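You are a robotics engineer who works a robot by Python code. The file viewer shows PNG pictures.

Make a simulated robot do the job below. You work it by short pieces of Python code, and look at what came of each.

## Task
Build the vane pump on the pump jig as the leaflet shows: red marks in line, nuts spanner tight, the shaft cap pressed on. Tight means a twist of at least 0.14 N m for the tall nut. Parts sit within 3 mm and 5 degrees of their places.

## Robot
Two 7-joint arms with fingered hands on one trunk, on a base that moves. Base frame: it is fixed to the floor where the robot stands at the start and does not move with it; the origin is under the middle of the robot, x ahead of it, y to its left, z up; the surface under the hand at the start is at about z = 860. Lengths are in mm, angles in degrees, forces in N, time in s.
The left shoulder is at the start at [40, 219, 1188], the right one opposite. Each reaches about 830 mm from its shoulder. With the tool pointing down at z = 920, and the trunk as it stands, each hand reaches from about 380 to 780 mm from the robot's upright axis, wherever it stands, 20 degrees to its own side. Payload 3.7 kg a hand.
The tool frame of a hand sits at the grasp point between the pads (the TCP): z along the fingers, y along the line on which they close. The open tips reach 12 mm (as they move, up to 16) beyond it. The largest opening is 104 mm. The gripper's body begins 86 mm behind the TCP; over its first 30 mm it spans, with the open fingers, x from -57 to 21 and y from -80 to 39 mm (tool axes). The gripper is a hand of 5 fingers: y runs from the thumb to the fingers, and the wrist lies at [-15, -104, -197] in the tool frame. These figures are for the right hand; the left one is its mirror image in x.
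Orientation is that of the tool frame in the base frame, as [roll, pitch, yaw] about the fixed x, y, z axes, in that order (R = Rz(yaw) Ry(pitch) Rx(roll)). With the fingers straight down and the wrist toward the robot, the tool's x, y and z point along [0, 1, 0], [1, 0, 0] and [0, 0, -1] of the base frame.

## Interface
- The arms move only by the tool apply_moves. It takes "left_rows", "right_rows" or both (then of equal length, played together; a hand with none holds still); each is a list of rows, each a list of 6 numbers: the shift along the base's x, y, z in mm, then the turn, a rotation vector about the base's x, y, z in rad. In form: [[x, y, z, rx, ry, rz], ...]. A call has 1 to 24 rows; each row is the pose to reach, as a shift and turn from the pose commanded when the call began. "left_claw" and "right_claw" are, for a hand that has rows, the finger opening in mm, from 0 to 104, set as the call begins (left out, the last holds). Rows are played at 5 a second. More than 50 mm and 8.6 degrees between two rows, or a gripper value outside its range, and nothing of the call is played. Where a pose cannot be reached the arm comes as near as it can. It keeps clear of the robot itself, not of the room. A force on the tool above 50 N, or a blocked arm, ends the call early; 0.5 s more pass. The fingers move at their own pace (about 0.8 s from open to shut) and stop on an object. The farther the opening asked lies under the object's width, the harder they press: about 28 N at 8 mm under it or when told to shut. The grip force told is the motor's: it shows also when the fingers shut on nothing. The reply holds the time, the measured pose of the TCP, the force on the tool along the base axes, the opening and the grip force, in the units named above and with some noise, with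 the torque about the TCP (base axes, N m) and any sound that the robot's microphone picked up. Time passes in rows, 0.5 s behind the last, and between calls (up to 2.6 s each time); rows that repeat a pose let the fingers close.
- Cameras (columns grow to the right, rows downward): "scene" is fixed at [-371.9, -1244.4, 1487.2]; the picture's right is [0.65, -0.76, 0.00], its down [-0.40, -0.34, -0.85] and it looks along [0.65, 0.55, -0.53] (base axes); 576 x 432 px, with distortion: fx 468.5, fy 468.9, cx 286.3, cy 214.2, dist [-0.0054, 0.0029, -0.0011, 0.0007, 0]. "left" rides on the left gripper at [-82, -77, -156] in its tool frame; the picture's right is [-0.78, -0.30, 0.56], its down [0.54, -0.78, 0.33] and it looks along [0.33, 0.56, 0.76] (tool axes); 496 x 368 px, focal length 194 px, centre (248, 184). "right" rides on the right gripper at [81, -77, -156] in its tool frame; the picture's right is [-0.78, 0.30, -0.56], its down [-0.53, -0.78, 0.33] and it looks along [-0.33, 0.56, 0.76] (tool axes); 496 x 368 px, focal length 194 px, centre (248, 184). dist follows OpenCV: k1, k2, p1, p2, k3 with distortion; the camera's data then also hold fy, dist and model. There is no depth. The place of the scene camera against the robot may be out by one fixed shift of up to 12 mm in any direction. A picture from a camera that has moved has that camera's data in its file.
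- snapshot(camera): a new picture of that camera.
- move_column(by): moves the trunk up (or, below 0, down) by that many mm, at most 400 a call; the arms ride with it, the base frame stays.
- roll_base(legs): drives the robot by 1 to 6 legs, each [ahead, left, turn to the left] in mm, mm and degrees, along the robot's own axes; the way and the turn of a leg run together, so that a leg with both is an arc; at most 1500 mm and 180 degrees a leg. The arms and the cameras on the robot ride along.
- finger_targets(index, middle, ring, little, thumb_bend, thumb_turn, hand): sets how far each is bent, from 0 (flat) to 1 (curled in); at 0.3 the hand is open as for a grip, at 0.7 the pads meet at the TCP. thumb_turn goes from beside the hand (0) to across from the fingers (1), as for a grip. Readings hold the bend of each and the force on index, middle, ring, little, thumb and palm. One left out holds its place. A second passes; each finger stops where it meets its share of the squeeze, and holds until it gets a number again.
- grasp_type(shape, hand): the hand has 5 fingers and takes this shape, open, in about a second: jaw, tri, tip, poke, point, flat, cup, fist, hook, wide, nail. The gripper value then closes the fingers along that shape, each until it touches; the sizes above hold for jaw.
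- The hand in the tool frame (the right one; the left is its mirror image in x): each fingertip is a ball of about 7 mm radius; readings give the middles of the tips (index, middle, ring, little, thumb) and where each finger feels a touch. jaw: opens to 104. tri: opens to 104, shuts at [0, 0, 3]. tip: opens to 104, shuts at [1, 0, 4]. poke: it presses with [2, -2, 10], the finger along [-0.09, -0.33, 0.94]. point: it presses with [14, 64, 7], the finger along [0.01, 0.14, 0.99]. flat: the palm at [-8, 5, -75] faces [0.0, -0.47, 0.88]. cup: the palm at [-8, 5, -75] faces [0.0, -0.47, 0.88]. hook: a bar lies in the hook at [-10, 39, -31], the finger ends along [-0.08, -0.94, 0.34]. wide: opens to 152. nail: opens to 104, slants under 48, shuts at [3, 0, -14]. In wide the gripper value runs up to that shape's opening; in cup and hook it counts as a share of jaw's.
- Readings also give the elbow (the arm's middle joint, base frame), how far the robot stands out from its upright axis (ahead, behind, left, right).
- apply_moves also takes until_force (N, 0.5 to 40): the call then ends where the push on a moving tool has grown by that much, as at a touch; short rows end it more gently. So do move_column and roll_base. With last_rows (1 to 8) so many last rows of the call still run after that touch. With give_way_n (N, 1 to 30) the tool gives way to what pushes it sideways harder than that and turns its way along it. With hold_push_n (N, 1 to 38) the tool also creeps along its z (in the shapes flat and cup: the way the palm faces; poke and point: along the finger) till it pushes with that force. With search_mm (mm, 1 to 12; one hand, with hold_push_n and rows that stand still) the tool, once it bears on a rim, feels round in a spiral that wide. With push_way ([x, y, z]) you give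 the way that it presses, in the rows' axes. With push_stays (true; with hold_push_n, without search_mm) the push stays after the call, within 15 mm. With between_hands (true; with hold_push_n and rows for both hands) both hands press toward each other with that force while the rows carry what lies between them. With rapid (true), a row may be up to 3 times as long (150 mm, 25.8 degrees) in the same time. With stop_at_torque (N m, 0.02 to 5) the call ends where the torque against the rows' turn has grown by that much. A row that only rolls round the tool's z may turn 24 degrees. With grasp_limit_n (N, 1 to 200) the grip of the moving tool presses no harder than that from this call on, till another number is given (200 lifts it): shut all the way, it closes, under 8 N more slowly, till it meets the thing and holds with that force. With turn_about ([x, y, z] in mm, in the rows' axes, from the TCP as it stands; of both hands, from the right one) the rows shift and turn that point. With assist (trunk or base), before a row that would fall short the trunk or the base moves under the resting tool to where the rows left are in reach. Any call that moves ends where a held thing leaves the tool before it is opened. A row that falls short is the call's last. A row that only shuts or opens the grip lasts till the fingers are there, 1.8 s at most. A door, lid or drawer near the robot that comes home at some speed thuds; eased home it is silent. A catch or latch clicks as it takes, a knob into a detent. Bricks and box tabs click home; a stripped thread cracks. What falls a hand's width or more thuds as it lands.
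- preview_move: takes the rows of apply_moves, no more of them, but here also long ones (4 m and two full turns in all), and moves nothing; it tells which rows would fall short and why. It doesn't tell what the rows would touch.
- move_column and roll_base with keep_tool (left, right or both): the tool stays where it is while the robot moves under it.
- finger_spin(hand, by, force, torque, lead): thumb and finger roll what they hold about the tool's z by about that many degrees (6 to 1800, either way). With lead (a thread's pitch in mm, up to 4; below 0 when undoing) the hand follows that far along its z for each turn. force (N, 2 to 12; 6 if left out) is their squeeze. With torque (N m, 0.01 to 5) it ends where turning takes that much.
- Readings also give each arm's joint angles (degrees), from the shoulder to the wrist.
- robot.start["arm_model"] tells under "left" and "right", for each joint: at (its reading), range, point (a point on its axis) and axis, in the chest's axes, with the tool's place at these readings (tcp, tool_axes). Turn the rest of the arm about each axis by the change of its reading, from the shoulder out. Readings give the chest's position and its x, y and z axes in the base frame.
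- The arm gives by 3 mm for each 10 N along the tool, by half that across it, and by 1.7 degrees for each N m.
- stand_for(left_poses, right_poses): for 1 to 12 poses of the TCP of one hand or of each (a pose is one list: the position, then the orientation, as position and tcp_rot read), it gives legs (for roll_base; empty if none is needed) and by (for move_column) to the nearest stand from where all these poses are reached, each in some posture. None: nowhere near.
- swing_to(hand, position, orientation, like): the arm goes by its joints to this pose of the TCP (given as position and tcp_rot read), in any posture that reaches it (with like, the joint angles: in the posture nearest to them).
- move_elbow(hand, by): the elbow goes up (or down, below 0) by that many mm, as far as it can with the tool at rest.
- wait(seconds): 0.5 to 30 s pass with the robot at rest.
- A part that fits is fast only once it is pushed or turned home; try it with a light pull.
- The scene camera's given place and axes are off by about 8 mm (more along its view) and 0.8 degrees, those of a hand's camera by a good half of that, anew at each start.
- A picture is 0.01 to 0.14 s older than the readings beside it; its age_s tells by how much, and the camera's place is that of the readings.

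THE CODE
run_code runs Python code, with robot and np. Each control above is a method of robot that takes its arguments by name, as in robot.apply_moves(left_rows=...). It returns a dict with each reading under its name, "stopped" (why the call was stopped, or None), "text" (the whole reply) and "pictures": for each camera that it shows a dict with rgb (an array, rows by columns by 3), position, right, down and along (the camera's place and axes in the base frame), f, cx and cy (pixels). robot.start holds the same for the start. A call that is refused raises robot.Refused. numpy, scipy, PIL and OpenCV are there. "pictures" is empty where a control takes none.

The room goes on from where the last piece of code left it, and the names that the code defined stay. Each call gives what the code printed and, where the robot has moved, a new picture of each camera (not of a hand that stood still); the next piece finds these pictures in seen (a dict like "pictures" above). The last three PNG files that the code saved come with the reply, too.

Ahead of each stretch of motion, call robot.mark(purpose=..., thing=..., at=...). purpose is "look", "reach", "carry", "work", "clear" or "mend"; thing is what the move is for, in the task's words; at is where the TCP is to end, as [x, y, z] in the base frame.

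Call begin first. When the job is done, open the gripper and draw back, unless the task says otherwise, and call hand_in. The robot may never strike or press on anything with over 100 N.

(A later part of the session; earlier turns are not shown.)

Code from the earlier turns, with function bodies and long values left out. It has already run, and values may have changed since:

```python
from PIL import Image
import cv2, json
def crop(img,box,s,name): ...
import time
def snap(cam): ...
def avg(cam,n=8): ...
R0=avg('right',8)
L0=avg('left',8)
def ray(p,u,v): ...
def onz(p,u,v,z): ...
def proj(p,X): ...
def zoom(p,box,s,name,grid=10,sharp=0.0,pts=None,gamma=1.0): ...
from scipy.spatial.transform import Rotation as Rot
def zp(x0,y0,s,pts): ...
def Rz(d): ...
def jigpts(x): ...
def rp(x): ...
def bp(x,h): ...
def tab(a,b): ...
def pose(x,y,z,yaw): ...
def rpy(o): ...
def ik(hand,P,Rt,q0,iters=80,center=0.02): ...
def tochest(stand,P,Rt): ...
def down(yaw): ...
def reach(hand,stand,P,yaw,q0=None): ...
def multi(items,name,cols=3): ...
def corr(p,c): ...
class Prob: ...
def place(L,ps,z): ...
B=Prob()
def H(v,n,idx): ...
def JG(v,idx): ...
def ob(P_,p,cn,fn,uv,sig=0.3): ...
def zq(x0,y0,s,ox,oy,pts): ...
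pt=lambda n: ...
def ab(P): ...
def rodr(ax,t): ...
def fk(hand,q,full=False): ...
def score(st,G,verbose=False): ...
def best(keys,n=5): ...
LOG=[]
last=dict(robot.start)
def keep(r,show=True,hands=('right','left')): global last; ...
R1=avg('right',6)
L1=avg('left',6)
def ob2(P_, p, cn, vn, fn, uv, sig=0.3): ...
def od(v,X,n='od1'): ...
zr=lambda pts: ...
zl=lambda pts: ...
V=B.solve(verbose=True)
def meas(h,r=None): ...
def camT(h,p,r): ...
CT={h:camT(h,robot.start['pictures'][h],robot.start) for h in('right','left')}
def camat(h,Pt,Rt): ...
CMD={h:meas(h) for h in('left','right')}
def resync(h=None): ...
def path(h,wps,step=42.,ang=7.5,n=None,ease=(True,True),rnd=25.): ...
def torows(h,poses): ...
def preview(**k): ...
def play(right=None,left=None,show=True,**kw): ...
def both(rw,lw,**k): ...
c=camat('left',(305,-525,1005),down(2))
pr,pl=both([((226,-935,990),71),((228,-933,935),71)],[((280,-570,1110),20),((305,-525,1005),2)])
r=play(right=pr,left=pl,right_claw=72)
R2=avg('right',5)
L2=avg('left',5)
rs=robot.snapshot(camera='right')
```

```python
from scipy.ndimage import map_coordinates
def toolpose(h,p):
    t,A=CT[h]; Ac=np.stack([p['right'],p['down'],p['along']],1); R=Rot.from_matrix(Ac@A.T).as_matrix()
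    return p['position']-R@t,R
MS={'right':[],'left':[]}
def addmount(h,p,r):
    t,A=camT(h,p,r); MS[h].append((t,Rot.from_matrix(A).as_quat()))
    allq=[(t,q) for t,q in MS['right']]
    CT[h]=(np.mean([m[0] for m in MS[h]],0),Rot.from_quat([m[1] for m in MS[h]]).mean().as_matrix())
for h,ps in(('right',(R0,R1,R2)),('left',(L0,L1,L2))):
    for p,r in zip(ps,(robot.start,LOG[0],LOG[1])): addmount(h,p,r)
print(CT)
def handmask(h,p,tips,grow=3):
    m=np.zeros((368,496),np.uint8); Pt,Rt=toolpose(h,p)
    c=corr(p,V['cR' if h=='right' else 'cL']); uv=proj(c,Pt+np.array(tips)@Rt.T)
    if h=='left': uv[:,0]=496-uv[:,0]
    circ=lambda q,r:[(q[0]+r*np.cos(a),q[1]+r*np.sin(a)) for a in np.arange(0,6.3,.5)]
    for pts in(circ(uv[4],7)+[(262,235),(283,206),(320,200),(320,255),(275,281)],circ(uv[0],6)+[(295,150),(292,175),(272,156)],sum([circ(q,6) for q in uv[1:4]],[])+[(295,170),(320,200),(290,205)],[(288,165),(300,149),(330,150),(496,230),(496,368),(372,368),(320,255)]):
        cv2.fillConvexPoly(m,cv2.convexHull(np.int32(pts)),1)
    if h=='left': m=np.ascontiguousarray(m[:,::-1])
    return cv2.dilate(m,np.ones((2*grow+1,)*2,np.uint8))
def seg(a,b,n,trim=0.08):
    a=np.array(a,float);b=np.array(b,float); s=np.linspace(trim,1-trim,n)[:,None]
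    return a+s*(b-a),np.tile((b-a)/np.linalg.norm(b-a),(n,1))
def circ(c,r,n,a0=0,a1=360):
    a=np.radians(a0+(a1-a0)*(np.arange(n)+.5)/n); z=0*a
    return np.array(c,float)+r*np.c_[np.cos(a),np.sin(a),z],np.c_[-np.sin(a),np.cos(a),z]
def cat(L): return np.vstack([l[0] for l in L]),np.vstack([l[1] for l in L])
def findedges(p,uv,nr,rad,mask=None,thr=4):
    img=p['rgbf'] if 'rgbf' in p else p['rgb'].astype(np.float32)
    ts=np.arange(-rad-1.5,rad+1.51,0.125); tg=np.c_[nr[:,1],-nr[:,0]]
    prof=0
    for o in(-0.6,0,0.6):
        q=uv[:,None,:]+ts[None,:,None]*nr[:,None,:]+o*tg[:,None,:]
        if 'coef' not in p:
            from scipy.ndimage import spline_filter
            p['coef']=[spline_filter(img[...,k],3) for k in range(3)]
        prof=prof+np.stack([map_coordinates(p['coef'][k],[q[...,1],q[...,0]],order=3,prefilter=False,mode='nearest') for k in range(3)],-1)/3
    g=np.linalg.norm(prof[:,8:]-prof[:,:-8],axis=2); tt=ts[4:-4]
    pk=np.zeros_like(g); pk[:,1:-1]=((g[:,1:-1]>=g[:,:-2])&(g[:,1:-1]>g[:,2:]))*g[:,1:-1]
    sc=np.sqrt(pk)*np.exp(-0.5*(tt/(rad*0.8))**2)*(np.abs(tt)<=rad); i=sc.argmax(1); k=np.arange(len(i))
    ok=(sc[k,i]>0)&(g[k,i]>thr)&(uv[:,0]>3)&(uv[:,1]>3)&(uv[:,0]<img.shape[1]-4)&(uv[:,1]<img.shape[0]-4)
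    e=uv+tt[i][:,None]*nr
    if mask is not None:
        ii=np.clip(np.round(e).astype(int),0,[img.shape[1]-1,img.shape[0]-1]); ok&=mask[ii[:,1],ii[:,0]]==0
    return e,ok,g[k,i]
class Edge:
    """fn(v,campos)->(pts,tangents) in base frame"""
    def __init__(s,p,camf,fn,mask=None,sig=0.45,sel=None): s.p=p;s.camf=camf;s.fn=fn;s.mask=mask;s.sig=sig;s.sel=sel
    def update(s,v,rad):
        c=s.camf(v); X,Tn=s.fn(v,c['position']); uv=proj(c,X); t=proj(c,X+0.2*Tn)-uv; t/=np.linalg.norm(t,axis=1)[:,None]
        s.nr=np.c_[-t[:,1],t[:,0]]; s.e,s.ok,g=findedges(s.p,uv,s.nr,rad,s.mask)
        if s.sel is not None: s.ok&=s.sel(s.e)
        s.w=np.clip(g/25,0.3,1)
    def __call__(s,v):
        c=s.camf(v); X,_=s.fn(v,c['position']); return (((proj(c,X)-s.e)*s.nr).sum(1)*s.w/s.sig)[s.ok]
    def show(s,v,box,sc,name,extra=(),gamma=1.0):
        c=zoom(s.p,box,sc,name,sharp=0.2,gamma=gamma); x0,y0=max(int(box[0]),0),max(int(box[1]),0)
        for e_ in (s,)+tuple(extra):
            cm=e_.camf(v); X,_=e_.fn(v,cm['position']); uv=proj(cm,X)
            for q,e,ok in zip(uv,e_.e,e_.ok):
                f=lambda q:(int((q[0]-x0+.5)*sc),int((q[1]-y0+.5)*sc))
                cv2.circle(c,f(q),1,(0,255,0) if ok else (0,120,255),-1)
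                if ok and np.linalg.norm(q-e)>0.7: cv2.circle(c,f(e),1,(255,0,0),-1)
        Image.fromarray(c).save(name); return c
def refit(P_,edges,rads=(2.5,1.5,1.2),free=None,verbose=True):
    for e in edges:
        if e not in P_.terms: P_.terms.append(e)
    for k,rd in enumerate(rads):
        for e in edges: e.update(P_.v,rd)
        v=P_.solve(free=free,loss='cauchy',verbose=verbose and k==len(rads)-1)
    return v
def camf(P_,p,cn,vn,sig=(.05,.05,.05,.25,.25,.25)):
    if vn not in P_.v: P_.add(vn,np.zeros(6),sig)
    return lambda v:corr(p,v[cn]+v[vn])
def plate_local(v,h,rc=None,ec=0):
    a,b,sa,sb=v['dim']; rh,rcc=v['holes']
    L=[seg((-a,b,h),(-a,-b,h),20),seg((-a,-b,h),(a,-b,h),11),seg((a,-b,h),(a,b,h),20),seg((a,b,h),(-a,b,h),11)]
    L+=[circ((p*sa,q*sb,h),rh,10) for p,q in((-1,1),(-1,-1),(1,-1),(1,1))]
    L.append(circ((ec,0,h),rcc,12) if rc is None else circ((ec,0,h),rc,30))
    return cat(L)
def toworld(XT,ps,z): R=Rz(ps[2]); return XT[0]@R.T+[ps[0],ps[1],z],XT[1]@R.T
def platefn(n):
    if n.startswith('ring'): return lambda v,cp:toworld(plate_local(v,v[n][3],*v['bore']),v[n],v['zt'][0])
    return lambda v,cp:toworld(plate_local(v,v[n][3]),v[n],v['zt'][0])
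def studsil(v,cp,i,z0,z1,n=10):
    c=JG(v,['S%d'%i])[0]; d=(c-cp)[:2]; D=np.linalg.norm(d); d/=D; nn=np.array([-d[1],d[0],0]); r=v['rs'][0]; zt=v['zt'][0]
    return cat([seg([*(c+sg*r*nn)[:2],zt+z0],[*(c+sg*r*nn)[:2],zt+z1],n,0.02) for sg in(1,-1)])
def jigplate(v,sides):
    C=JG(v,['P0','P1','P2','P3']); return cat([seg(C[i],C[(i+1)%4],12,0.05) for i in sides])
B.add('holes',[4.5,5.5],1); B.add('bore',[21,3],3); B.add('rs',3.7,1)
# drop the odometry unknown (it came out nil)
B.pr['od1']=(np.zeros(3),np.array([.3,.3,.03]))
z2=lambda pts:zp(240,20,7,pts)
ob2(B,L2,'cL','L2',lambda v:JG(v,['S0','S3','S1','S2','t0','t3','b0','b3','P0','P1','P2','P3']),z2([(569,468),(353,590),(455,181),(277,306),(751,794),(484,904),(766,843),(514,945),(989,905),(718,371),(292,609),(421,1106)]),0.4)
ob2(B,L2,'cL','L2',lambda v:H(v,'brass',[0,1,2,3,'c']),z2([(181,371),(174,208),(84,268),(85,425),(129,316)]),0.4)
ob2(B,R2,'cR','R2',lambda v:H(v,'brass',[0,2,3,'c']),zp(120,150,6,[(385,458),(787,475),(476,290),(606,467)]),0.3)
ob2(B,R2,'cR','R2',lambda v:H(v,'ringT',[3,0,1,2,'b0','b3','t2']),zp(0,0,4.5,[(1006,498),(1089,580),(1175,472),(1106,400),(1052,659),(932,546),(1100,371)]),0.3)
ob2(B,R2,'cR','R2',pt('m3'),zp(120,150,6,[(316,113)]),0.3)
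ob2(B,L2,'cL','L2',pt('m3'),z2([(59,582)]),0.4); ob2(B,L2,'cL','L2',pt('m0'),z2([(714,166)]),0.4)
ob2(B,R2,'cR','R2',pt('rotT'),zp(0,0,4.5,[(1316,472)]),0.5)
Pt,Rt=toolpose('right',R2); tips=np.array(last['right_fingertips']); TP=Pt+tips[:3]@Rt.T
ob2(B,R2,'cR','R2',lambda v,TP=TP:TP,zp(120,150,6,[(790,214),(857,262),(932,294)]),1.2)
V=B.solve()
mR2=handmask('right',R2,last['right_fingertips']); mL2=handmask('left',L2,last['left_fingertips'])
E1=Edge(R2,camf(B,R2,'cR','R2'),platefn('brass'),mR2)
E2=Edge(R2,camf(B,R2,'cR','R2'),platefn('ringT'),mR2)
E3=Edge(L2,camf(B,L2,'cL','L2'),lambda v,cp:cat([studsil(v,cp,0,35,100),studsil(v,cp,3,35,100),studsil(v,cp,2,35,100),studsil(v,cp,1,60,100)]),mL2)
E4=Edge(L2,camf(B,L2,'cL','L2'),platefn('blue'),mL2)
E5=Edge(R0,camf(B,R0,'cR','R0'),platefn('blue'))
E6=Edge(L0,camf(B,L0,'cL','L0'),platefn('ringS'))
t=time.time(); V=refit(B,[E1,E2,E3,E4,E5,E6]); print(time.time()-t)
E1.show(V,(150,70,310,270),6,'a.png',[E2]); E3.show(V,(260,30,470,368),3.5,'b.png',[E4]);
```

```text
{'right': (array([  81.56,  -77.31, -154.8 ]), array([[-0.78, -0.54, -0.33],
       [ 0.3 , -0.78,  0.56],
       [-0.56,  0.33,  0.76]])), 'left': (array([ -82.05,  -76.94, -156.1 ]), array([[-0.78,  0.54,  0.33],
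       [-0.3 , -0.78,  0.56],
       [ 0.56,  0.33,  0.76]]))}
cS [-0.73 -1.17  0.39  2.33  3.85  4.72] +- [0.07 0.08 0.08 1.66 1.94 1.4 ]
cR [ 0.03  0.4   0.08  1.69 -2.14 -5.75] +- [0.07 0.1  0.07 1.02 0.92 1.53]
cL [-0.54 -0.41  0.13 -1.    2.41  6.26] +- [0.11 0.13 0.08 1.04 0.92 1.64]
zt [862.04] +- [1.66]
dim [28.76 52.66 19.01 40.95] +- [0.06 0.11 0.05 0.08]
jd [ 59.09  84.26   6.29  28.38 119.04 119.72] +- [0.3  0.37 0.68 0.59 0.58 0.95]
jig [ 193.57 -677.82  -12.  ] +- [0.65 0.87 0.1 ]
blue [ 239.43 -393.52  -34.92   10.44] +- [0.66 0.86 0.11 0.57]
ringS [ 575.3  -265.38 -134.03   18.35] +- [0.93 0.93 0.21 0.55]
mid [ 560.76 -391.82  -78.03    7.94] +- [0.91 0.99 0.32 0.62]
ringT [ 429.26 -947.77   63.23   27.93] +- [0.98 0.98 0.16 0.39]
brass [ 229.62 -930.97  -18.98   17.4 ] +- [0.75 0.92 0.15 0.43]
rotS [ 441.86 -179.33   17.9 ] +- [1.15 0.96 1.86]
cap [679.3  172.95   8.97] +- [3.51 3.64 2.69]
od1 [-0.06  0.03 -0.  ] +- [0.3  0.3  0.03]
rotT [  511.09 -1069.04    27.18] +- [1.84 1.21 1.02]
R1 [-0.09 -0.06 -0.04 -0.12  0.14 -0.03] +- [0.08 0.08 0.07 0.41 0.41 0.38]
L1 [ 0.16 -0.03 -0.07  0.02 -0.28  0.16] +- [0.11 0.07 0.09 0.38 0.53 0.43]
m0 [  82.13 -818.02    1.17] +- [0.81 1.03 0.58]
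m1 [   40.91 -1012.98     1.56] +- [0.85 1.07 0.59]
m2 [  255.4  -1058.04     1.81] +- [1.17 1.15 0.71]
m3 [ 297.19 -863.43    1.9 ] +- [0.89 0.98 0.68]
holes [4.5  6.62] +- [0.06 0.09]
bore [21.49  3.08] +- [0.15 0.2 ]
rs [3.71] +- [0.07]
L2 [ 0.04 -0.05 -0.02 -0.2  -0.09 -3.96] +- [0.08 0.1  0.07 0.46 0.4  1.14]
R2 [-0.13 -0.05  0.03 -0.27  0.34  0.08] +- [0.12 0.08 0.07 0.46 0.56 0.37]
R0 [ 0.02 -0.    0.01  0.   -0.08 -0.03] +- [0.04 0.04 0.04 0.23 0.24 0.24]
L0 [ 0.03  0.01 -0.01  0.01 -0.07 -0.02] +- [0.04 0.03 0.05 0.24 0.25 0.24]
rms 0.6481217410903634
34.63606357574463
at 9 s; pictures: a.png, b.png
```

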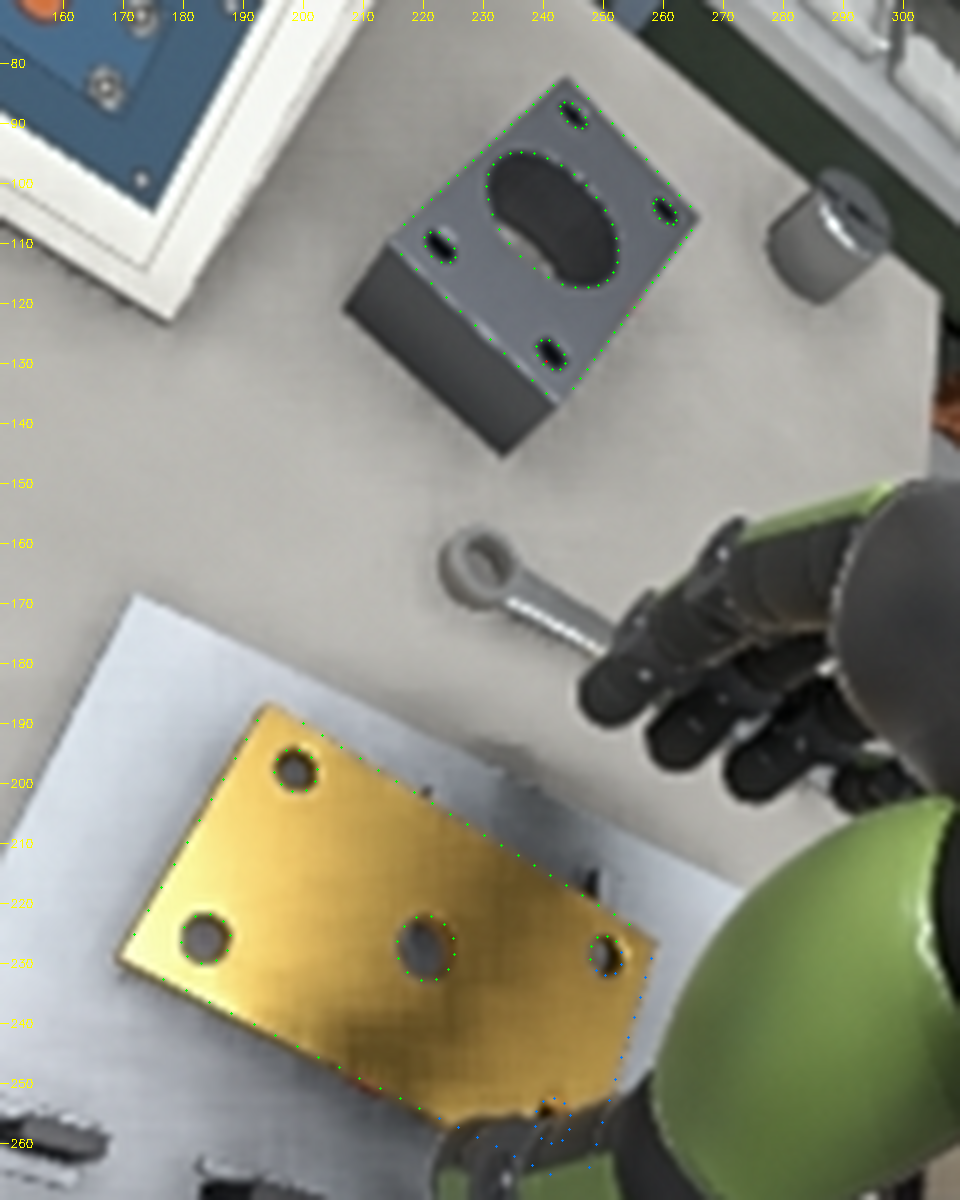

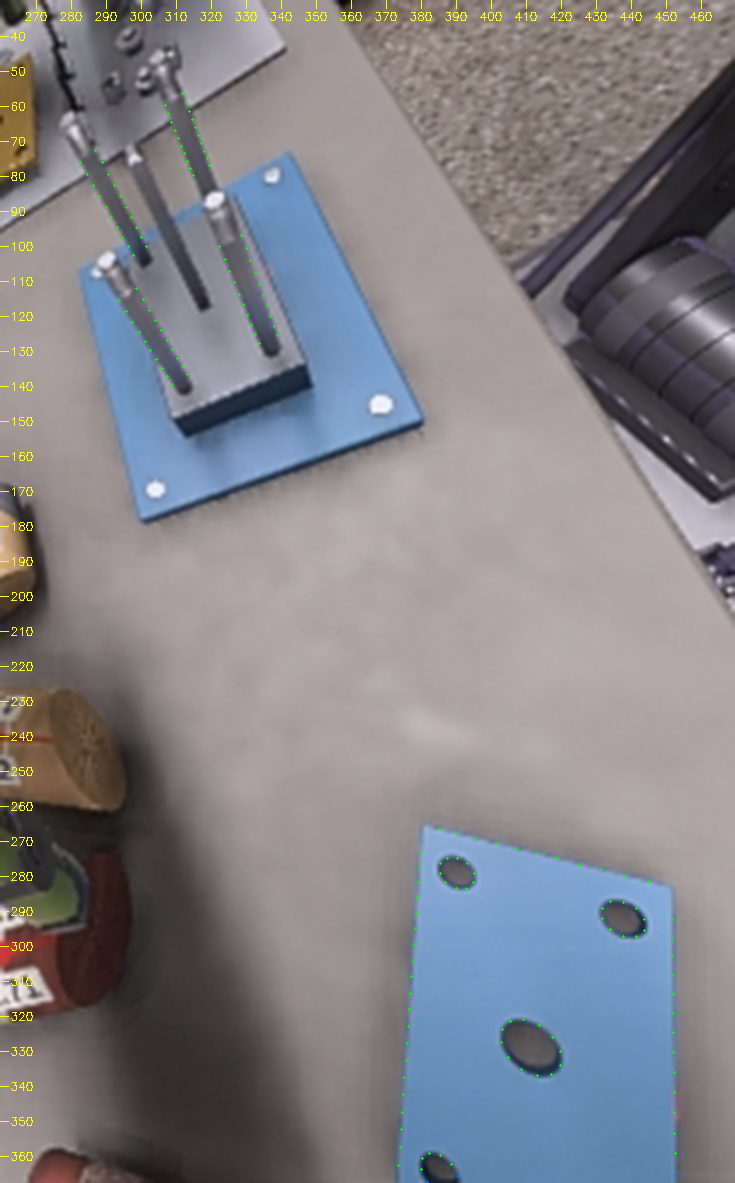

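```python
def corr(p,c):
    q=dict(p); A=p.get('_A')
    if A is None:
        A=np.stack([p['right'],p['down'],p['along']],1); U,_,Vt=np.linalg.svd(A); A=U@Vt; p['_A']=A
    q.pop('_A',None)
    q['position']=p['position']+A@c[3:6]
    w=np.radians(c[:3]); n=np.linalg.norm(w)
    Bm=A@rodr(w/n,n) if n>1e-12 else A
    q['right'],q['down'],q['along']=Bm[:,0],Bm[:,1],Bm[:,2]
    if len(c)>6:
        q['f']=p['f']*(1+c[6]/100); q['fy']=p.get('fy',p['f'])*(1+c[6]/100); q['cx']=p['cx']+c[7]; q['cy']=p['cy']+c[8]
    return q
class Rec(dict):
    def __getitem__(s,k): s.used.add(k); return dict.__getitem__(s,k)
def solve2(s,free=None,loss=None,verbose=False,iters=6):
    names=[n for n in s.v if free is None or n in free]; off={}; k=0
    for n in names: off[n]=k; k+=len(s.v[n])
    deps=[]
    for t in s.terms:
        rc=Rec(s.v); rc.used=set(); t(rc); deps.append([n for n in rc.used if n in off])
    for it_ in range(iters):
        Hm=np.zeros((k,k)); g=np.zeros(k); ss=0; cnt=0
        for t,dp in zip(s.terms,deps):
            if not dp: continue
            r=t(s.v).ravel()
            if len(r)==0: continue
            w=1/(1+(r/1.8)**2) if (it_>0 or loss=='cauchy') else np.ones_like(r); cols=[];Jt=[]
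            for n in dp:
                for j in range(len(s.v[n])):
                    v=dict(s.v); x=v[n].copy(); x[j]+=1e-4; v[n]=x; Jt.append((t(v).ravel()-r)/1e-4); cols.append(off[n]+j)
            Jt=np.array(Jt); Hm[np.ix_(cols,cols)]+=(Jt*w)@Jt.T; g[cols]+=(Jt*w)@r; ss+=(w*r*r).sum(); cnt+=len(r)
        for n in names:
            sl=slice(off[n],off[n]+len(s.v[n]))
            if n in s.pr:
                wi=np.ones(len(s.v[n]))/s.pr[n][1]**2; Hm[sl,sl]+=np.diag(wi); g[sl]+=wi*(s.v[n]-s.pr[n][0])
        C=np.linalg.inv(Hm+1e-6*np.eye(k)); dx=-C@g
        s.v={n:(x+dx[off[n]:off[n]+len(x)] if n in off else x) for n,x in s.v.items()}
        if np.abs(dx).max()<0.004: break
    sd=np.sqrt(np.diag(C)); s.sd={n:sd[off[n]:off[n]+len(s.v[n])] for n in names}
    if verbose:
        for n in names:
            if verbose is True or n in verbose: print(n,s.v[n],'+-',s.sd[n])
        print('wrms',round(np.sqrt(ss/cnt),3),cnt)
    return s.v
Prob.solve=solve2
def refit(P_,edges,rads=(2.5,1.5,1.2),free=None,verbose=True):
    for e in edges:
        if e not in P_.terms: P_.terms.append(e)
    for k,rd in enumerate(rads):
        for e in edges: e.update(P_.v,rd)
        v=P_.solve(free=free,loss='cauchy',verbose=verbose if k==len(rads)-1 else False)
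    return v
def addv(a,b):
    c=a.copy(); c[:6]+=b; return c
for cn in('cS','cR','cL'):
    B.v[cn]=np.r_[B.v[cn],0,0,0]; B.pr[cn]=(np.zeros(9),np.r_[B.pr[cn][1],.5,.7,.7])
for vn in('R0','R1','R2','L0','L1','L2'):
    B.v[vn]=np.zeros(9); B.pr[vn]=(np.zeros(9),np.array([.05,.05,.05,.25,.25,.25,1e-3,1e-3,1e-3]))
VS=[.05,.05,.05,.25,.25,.25,1e-3,1e-3,1e-3]
def camf(P_,p,cn,vn):
    if vn not in P_.v: P_.add(vn,np.zeros(9),VS)
    return lambda v:corr(p,v[cn]+v[vn])
def ob2(P_,p,cn,vn,fn,uv,sig=0.3):
    cf=camf(P_,p,cn,vn); P_.terms.append(lambda v:(proj(cf(v),fn(v))-uv)/sig)
t=time.time(); V=refit(B,[E1,E2,E3,E4,E5,E6],rads=(1.5,1.2)); print(time.time()-t)
c=corr(R2,V['cR']); ZT=V['zt'][0]
loc=lambda X,n:(Rz(V[n][2]).T@(X-[V[n][0],V[n][1],ZT])).round(1)
for n,(X,Y,h) in dict(rail1=(607,312,13),rail2=(776,392,13),v2top=(470,722,29),v2bot=(385,712,2),v3top=(632,775,19),v3bot=(565,764,2)).items():
    print(n,loc(onz(c,*zp(120,150,6,[(X,Y)])[0],ZT+h),'brass'))
```

```text
cS [-0.72 -1.07  0.37  0.83  4.1   4.5  -0.15 -0.14 -0.25] +- [0.11 0.1  0.06 1.32 1.62 3.49 0.34 0.66 0.68]
cR [ 0.01  0.27  0.11  1.24 -0.95 -5.13  0.11 -0.95  0.19] +- [0.08 0.09 0.05 0.83 0.74 1.37 0.24 0.38 0.42]
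cL [-0.22 -0.61  0.11 -0.33  2.52  4.1   0.11 -0.56 -0.81] +- [0.11 0.12 0.07 0.91 0.97 1.42 0.31 0.43 0.41]
zt [861.52] +- [1.26]
dim [28.93 52.76 19.02 40.99] +- [0.06 0.09 0.05 0.07]
jd [ 59.03  84.24   6.11  28.21 118.6  119.73] +- [0.24 0.31 0.51 0.5  0.53 0.91]
jig [ 193.6  -678.37  -12.09] +- [0.5  0.55 0.08]
blue [ 239.16 -394.57  -34.91   10.65] +- [0.5  0.51 0.12 0.51]
ringS [ 575.75 -266.79 -134.16   18.53] +- [0.71 0.59 0.18 0.51]
mid [ 561.13 -393.52  -78.15    8.17] +- [0.72 0.66 0.28 0.58]
ringT [ 429.65 -948.99   63.16   27.94] +- [0.67 0.66 0.13 0.32]
brass [ 229.59 -931.88  -18.97   17.26] +- [0.52 0.59 0.12 0.37]
rotS [ 442.09 -180.21   17.65] +- [0.95 0.68 1.69]
cap [680.88 172.96   8.68] +- [3.21 3.37 2.43]
od1 [-0.12  0.1   0.01] +- [0.28 0.29 0.03]
rotT [  511.59 -1070.62    27.32] +- [1.5  0.91 0.97]
R1 [-0.06 -0.06 -0.05 -0.17  0.18 -0.04 -0.    0.   -0.  ] +- [0.04 0.04 0.04 0.24 0.24 0.24 0.   0.   0.  ]
L1 [ 0.09 -0.02 -0.06 -0.01 -0.31  0.09  0.   -0.    0.  ] +- [0.04 0.04 0.04 0.24 0.24 0.24 0.   0.   0.  ]
m0 [  82.04 -818.54    1.02] +- [0.65 0.76 0.53]
m1 [   40.71 -1013.64     1.4 ] +- [0.63 0.7  0.59]
m2 [  255.37 -1059.18     1.79] +- [0.88 0.8  0.62]
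m3 [ 297.25 -864.27    1.84] +- [0.66 0.65 0.54]
holes [4.28 6.53] +- [0.06 0.11]
bore [21.56  3.11] +- [0.14 0.19]
rs [3.73] +- [0.07]
L2 [ 0.03 -0.03 -0.04 -0.12 -0.04 -0.11 -0.    0.    0.  ] +- [0.05 0.05 0.04 0.25 0.25 0.24 0.   0.   0.  ]
R2 [-0.04 -0.03  0.02 -0.13  0.13 -0.02 -0.    0.   -0.  ] +- [0.04 0.04 0.05 0.24 0.23 0.24 0.   0.   0.  ]
R0 [ 0.01 -0.    0.    0.04 -0.08 -0.07 -0.   -0.    0.  ] +- [0.04 0.04 0.04 0.23 0.23 0.24 0.   0.   0.  ]
L0 [ 0.02  0.01 -0.    0.03 -0.05 -0.02 -0.   -0.    0.  ] +- [0.04 0.03 0.04 0.23 0.23 0.24 0.   0.   0.  ]
wrms 0.498 980
3.4526166915893555
rail1 [33.1 12.3 13. ]
rail2 [ 38.6 -34.1  13. ]
v2top [-54.4   9.5  29. ]
v2bot [-55.2  15.9   2. ]
v3top [-49.9 -28.1  19. ]
v3bot [-50.8 -22.    2. ]
at 9 s; pictures: none, as the robot has not moved
```

```python
def sync(h,p):
    CMD[h]=toolpose(h,p); e=Rot.from_matrix(CMD[h][1]).as_euler('xyz',degrees=True); print('sync',h,CMD[h][0],e)
def hold(h,n=1): return [CMD[h]]*n
def W(n,a,b,z): return Rz(V[n][2])@[a,b,0]+[V[n][0],V[n][1],z]
sync('right',R2)
g=W('brass',0.8,-2.3,ZT+15.2+4); yw=90+V['brass'][2]; print(g,yw)
robot.mark(purpose='reach',thing='brass plate',at=g.round().tolist())
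r=play(right=path('right',[(g+[0,0,30],yw),(g,yw)],step=18,rnd=8))
R3=avg('right',3); print(toolpose('right',R3)[0]); addmount('right',R3,r)
L3=snap('left'); print(L3['position'],L2['position'])
zoom(R3,(150,140,320,300),7,'a.png',sharp=0.3,pts=proj(corr(R3,V['cR']),H(V,'brass',[0,1,2,3,'c','t0','t1','t2','t3'])))
```

```text
sync right [ 227.77 -930.12  937.22] [-179.64    0.14   71.26]
[ 229.59 -934.31  880.72] 71.03036506877433
t 9.8 stopped: None
  right [229.6, -934.4, 879.6] [179.8, 0.1, 70.7] F [0.3, 0.4, 0.1] T [0.03, -0.02, -0.01] w 71.1 g 0.0 ff [0.0, 0.0, 0.1, 0.0, 0.0, 0.0]
  >> right joints allow a turn about the tool's z of: [80.0, -250.0]
[ 229.71 -933.76  880.8 ]
[ 222.3 -449.5 1160.5] [ 221.8 -449.  1160.7]
at 10 s; pictures: scene, right, a.png
```

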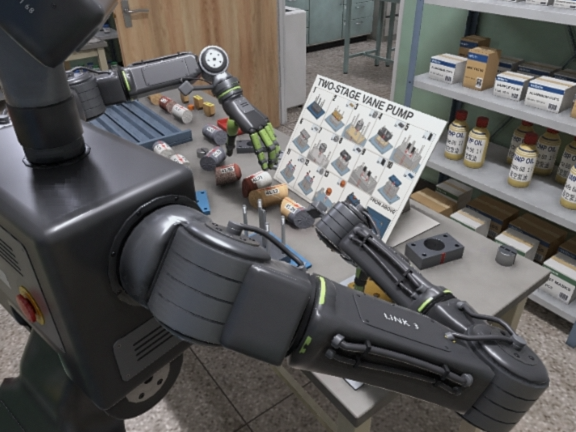

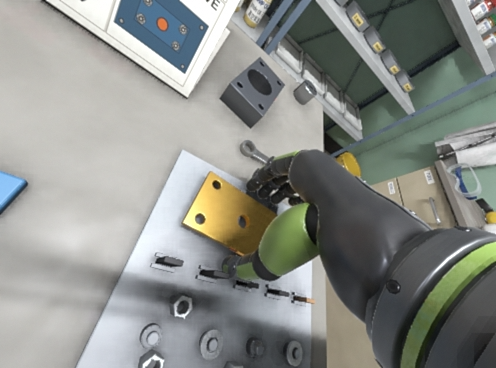

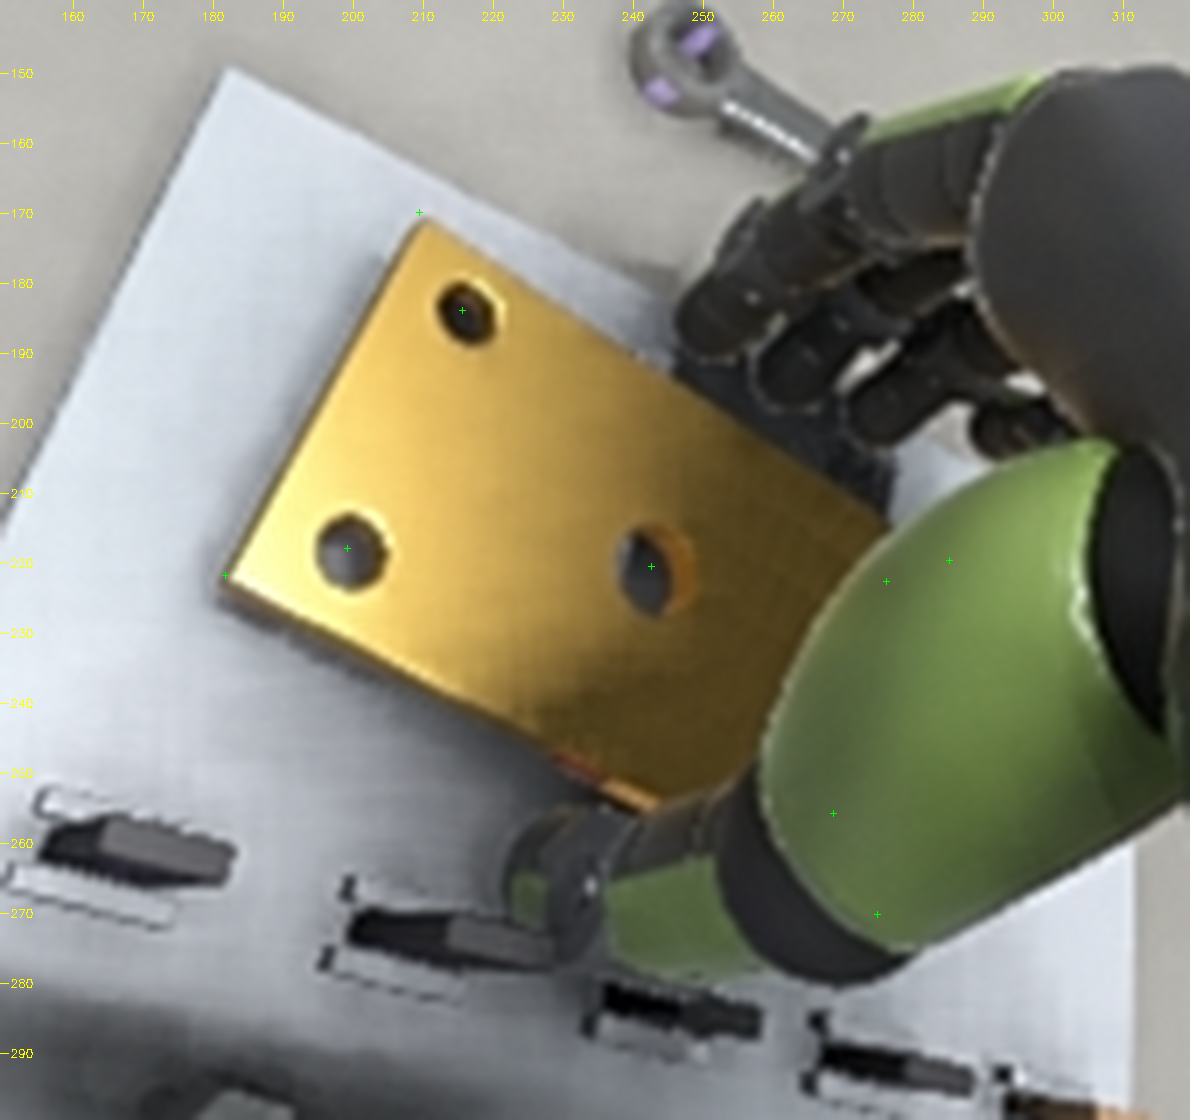

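```python
r=play(right=hold('right',1),right_claw=49,grasp_limit_n=20)
print(r['right_fingertips'],r['right_bend'])
if r['right_finger_force']>5:
    robot.mark(purpose='carry',thing='brass plate',at=[194,-680,910])
    r=play(right=path('right',[(CMD['right'][0]+[0,0,45],None)],step=20))
    print(r['right_fingertips'])
R4=avg('right',4)
zoom(R4,(150,140,320,300),7,'a.png',sharp=0.3)
```

```text
t 11.1 stopped: None
  right [230.7, -935.7, 880.3] [179.6, 0.1, 70.6] F [2.1, -1.4, 0.5] T [-0.03, -0.05, -0.03] w 51.0 g 11.8 ff [9.7, 6.4, 1.9, 0.0, 15.2, 0.0]
  >> right joints allow a turn about the tool's z of: [80.0, -250.0]
[[6.1, 33.7, 4.1], [-10.8, 34.1, 3.7], [-28.3, 33.5, 0.3], [-42.1, 29.8, -12.2], [1.3, -33.1, 4.0]] [0.49, 0.49, 0.5, 0.54, 0.53, 1.0]
t 12.3 stopped: None
  right [229.7, -934.3, 926.0] [179.7, 0.1, 70.7] F [-0.8, 0.6, -2.2] T [0.01, 0.01, 0.03] w 51.5 g 8.8 ff [3.4, 4.0, 1.3, 0.0, 8.7, 0.0]
  >> right joints allow a turn about the tool's z of: [80.0, -250.0]
[[6.1, 33.7, 4.1], [-10.8, 34.1, 3.7], [-28.3, 33.5, 0.3], [-41.9, 28.8, -11.5], [0.2, -35.2, 3.9]]
at 12 s; pictures: scene, right, a.png
```

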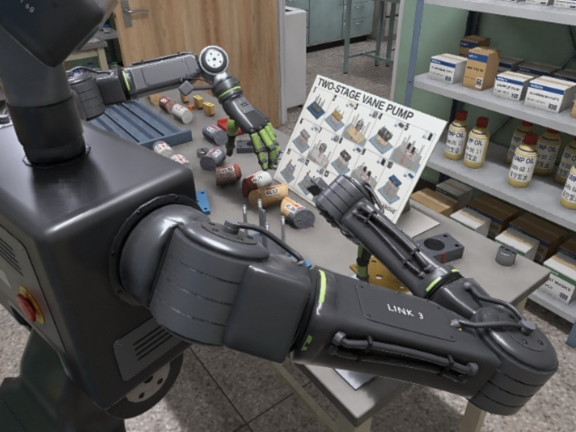

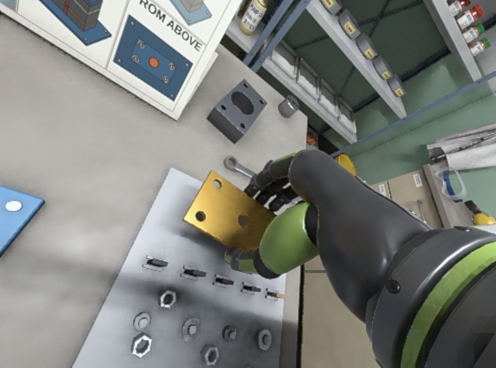

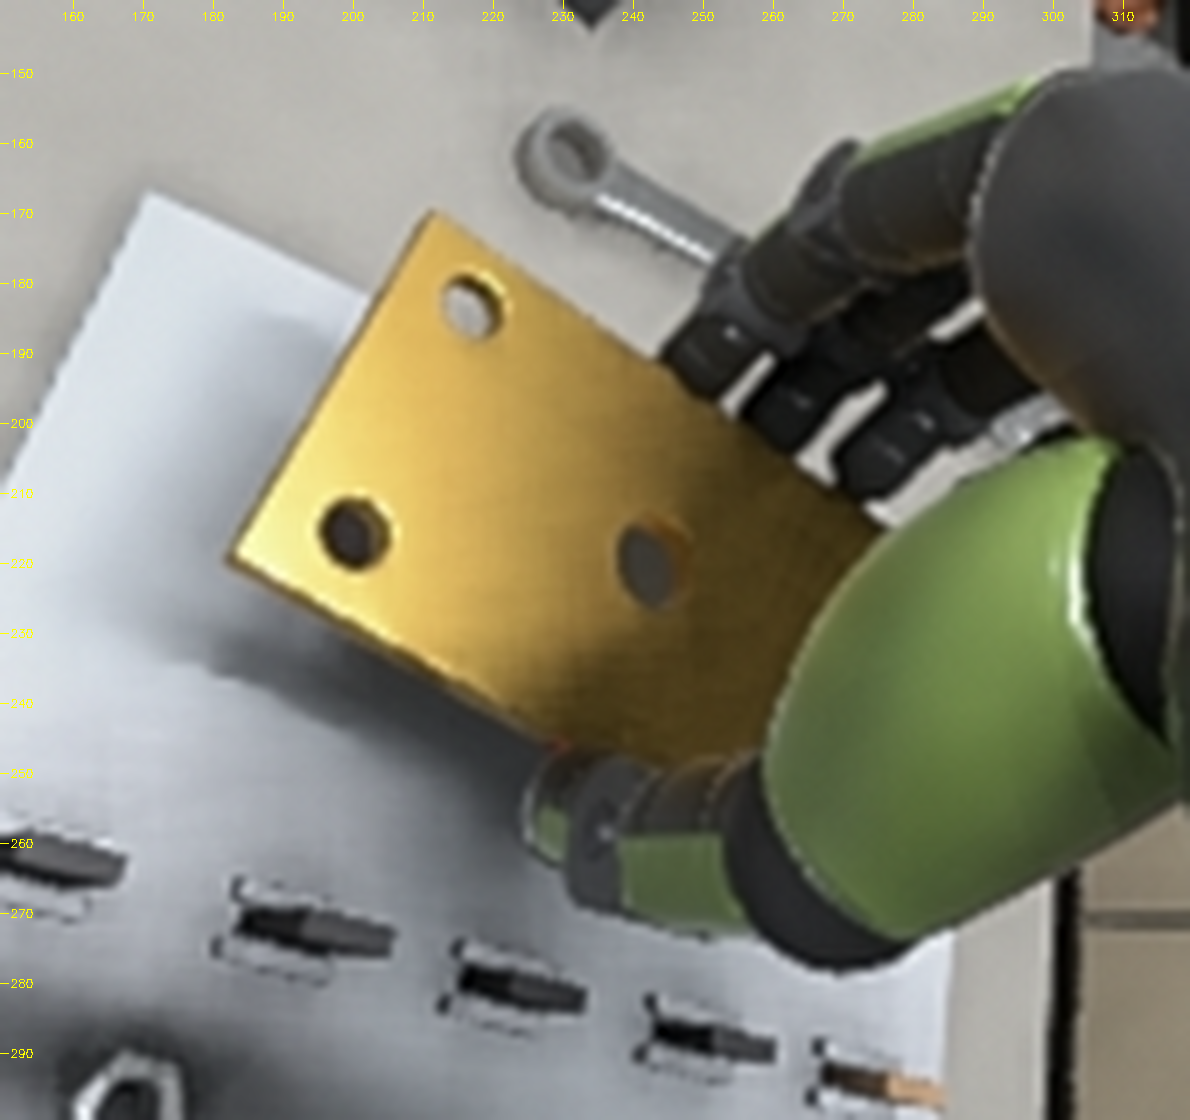

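```python
YJ=90+V['jig'][2]
p0=CMD['right'][0]
r=play(right=path('right',[(p0+[-5,15,45],73),(W('jig',0,-135,1008),YJ),(W('jig',0,-80,1008),YJ)],step=35))
R5=avg('right',5); addmount('right',R5,r); L5=avg('left',4)
mR5=handmask('right',R5,r['right_fingertips'])
zoom(R5,(60,110,300,310),5,'a.png',sharp=0.3,pts=proj(corr(R5,V['cR']),JG(V,['S0','S1','S2','S3','s0','s1','s2','s3','C','c','t0','t1','t2','t3','P0','P1','P2','P3'])))
```

```text
t 14.7 stopped: None
  right [174.9, -758.6, 1006.0] [179.8, 0.1, 77.6] F [-0.5, -0.1, -3.4] T [0.03, 0.0, -0.02] w 51.5 g 8.9 ff [3.6, 3.9, 1.2, 0.0, 8.6, 0.0]
  >> right joints allow a turn about the tool's z of: [100.0, -270.0]
at 15 s; pictures: scene, right, a.png
```

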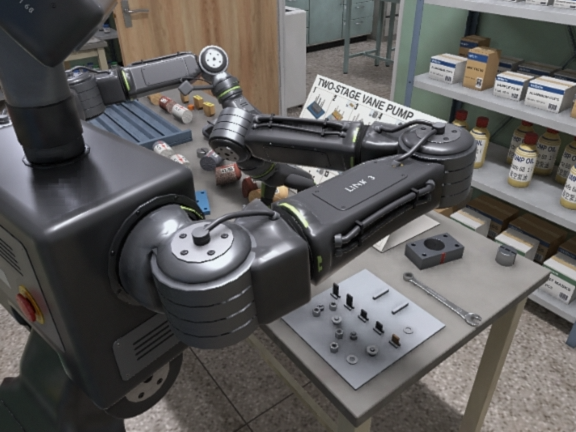

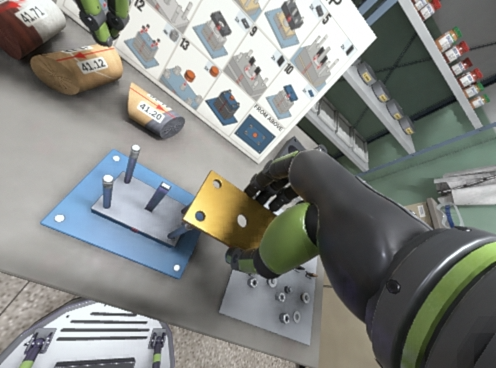

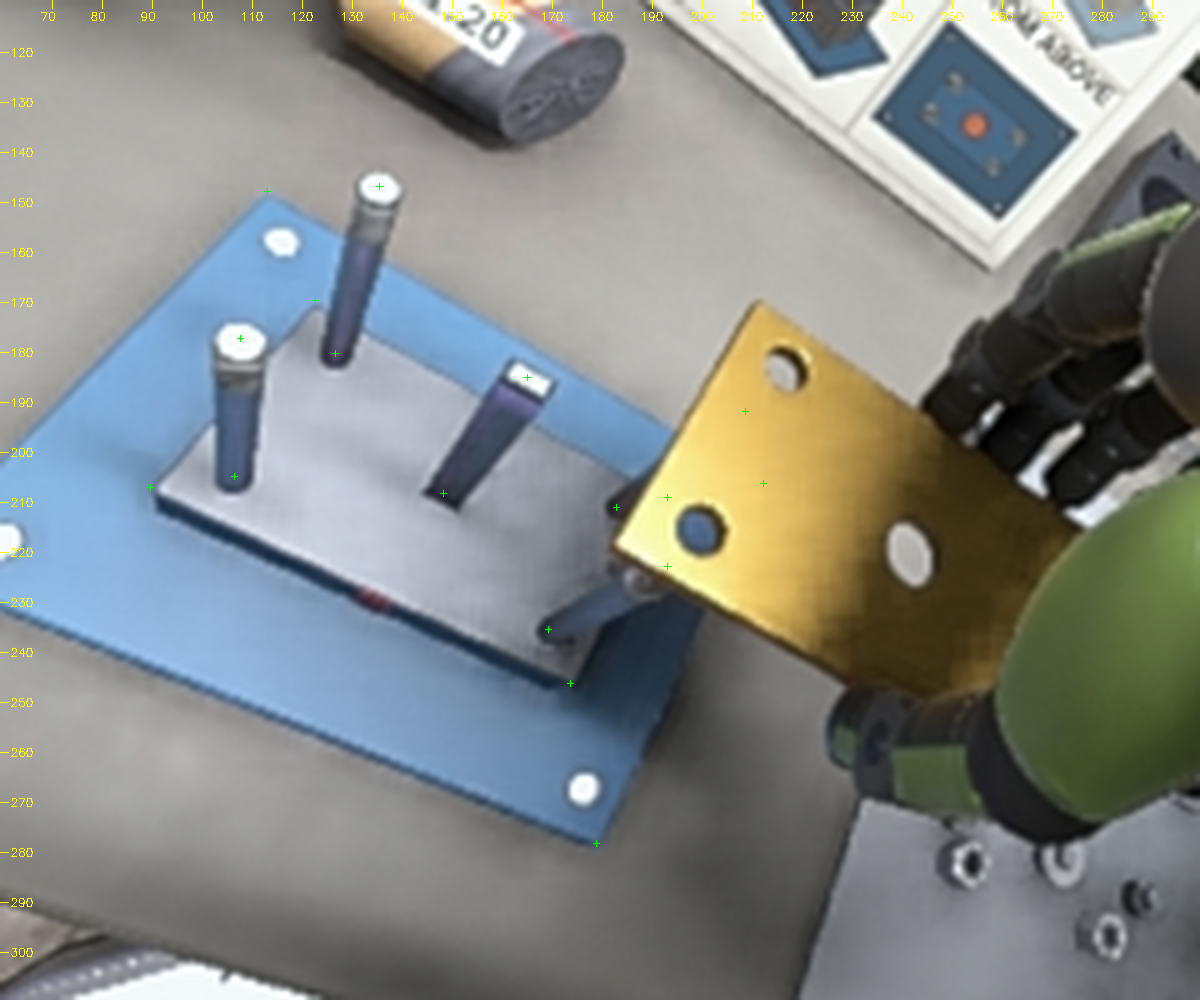

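```python
def R6(x): return Rz(x[5])@Rot.from_rotvec(np.radians([x[3],x[4],0])).as_matrix()
def world6(XT,x): R=R6(x); return XT[0]@R.T+x[:3],XT[1]@R.T
def polymask(shape,polys,base=None):
    m=np.zeros(shape,np.uint8) if base is None else base.copy()
    for pl in polys: cv2.fillPoly(m,[np.int32(np.round(pl))],1)
    return m
def shaftfn(v,cp):
    w,l=v['shaft'][:2]; z=v['jd'][5]; Cn=[(-w,l,z),(-w,-l,z),(w,-l,z),(w,l,z)]
    XT=cat([seg(Cn[i],Cn[(i+1)%4],4 if i%2==0 else 2,0.25) for i in range(4)])
    return toworld(XT,v['jig']+[0,0,v['shaft'][2]],v['zt'][0])
def studtop(v,i): return circ(JG(v,['S%d'%i])[0],v['rt'][0],12)
def bodytop(v,sides=(0,1,2,3)):
    C=JG(v,['t0','t1','t2','t3']); return cat([seg(C[i],C[(i+1)%4],14,0.05) for i in sides])
B.add('shaft',[2.5,4.5,0],[1,1,5]); B.add('rt',3.9,.5)
mpl=polymask((368,496),[[(181,219),(211,167),(300,225),(260,262)]],mR5)
cf5=camf(B,R5,'cR','R5')
E7=Edge(R5,cf5,lambda v,cp:cat([studtop(v,0),studtop(v,3),shaftfn(v,cp),studsil(v,cp,0,35,95),studsil(v,cp,3,35,95),bodytop(v),jigplate(v,(2,3))]),mpl)
E8=Edge(R3,camf(B,R3,'cR','R3'),platefn('brass'),handmask('right',R3,LOG[2]['right_fingertips']))
E9=Edge(R3,camf(B,R3,'cR','R3'),platefn('ringT'),E8.mask)
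V=refit(B,[E7,E8,E9],verbose=['cR','cL','zt','jig','jd','shaft','rt','rs','holes','R5','R3','dim','brass'])
def fitheld(views,x0,fn,sig=(3,3,2,2,2,3),rads=(3,2,1.2),verbose=True):
    """views: (pic, cam corr vec, mask)"""
    Pp=Prob(); Pp.v=dict(V); Pp.add('held',x0,sig); es=[]
    for p,cv,m in views:
        c=corr(p,cv); es.append(Edge(p,lambda v,c=c:c,fn,m))
    v=refit(Pp,es,rads=rads,free=['held'],verbose=verbose); return v['held'],es,v
heldplate=lambda v,cp:world6(plate_local(v,0),v['held'])
Pt,Rt=toolpose('right',R5)
x0=np.r_[Pt+Rt@[2.3,-0.8,2],0,0,-12.4]
hp,es,vv=fitheld([(R5,V['cR']+V['R5'],mR5)],x0,heldplate)
print('in tool',Rt.T@(hp[:3]-Pt),Rot.from_matrix(Rt).as_euler('xyz',degrees=True))
E7.show(V,(90,130,290,280),6,'a.png'); es[0].show(vv,(170,160,290,270),9,'b.png')
zoom(L5,(220,0,400,150),6,'c.png',sharp=.3)
```

```text
cR [-0.    0.24  0.13  1.07 -1.28 -5.03  0.07 -1.13 -0.02] +- [0.07 0.08 0.05 0.7  0.61 1.2  0.18 0.34 0.35]
cL [-0.23 -0.64  0.11 -0.13  2.32  3.99  0.08 -0.59 -0.88] +- [0.11 0.12 0.07 0.88 0.94 1.39 0.3  0.42 0.4 ]
zt [861.31] +- [1.23]
dim [28.93 52.81 19.03 41.07] +- [0.05 0.08 0.04 0.07]
jd [ 59.09  83.78   5.75  28.17 118.78 120.04] +- [0.2  0.18 0.48 0.45 0.46 0.56]
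jig [ 193.43 -678.5   -11.99] +- [0.49 0.53 0.07]
brass [ 229.41 -932.08  -19.     17.51] +- [0.5  0.56 0.11 0.35]
holes [4.31 6.6 ] +- [0.05 0.09]
rs [3.71] +- [0.05]
shaft [ 1.67  3.67 -0.04] +- [0.16 0.2  3.87]
rt [3.17] +- [0.08]
R5 [-0.01 -0.01  0.04  0.02 -0.02 -0.07 -0.   -0.    0.  ] +- [0.04 0.04 0.05 0.22 0.21 0.23 0.   0.   0.  ]
R3 [ 0.04 -0.04  0.01 -0.26 -0.12 -0.07 -0.    0.    0.  ] +- [0.04 0.04 0.04 0.2  0.2  0.21 0.   0.   0.  ]
wrms 0.502 1322
held [ 176.6  -755.55 1004.      0.44    1.25  -13.35] +- [0.37 0.33 0.75 0.73 0.7  0.28]
wrms 0.656 57
in tool [2.2  0.47 2.27] [179.79   0.11  77.69]
at 15 s; pictures: a.png, b.png, c.png
```

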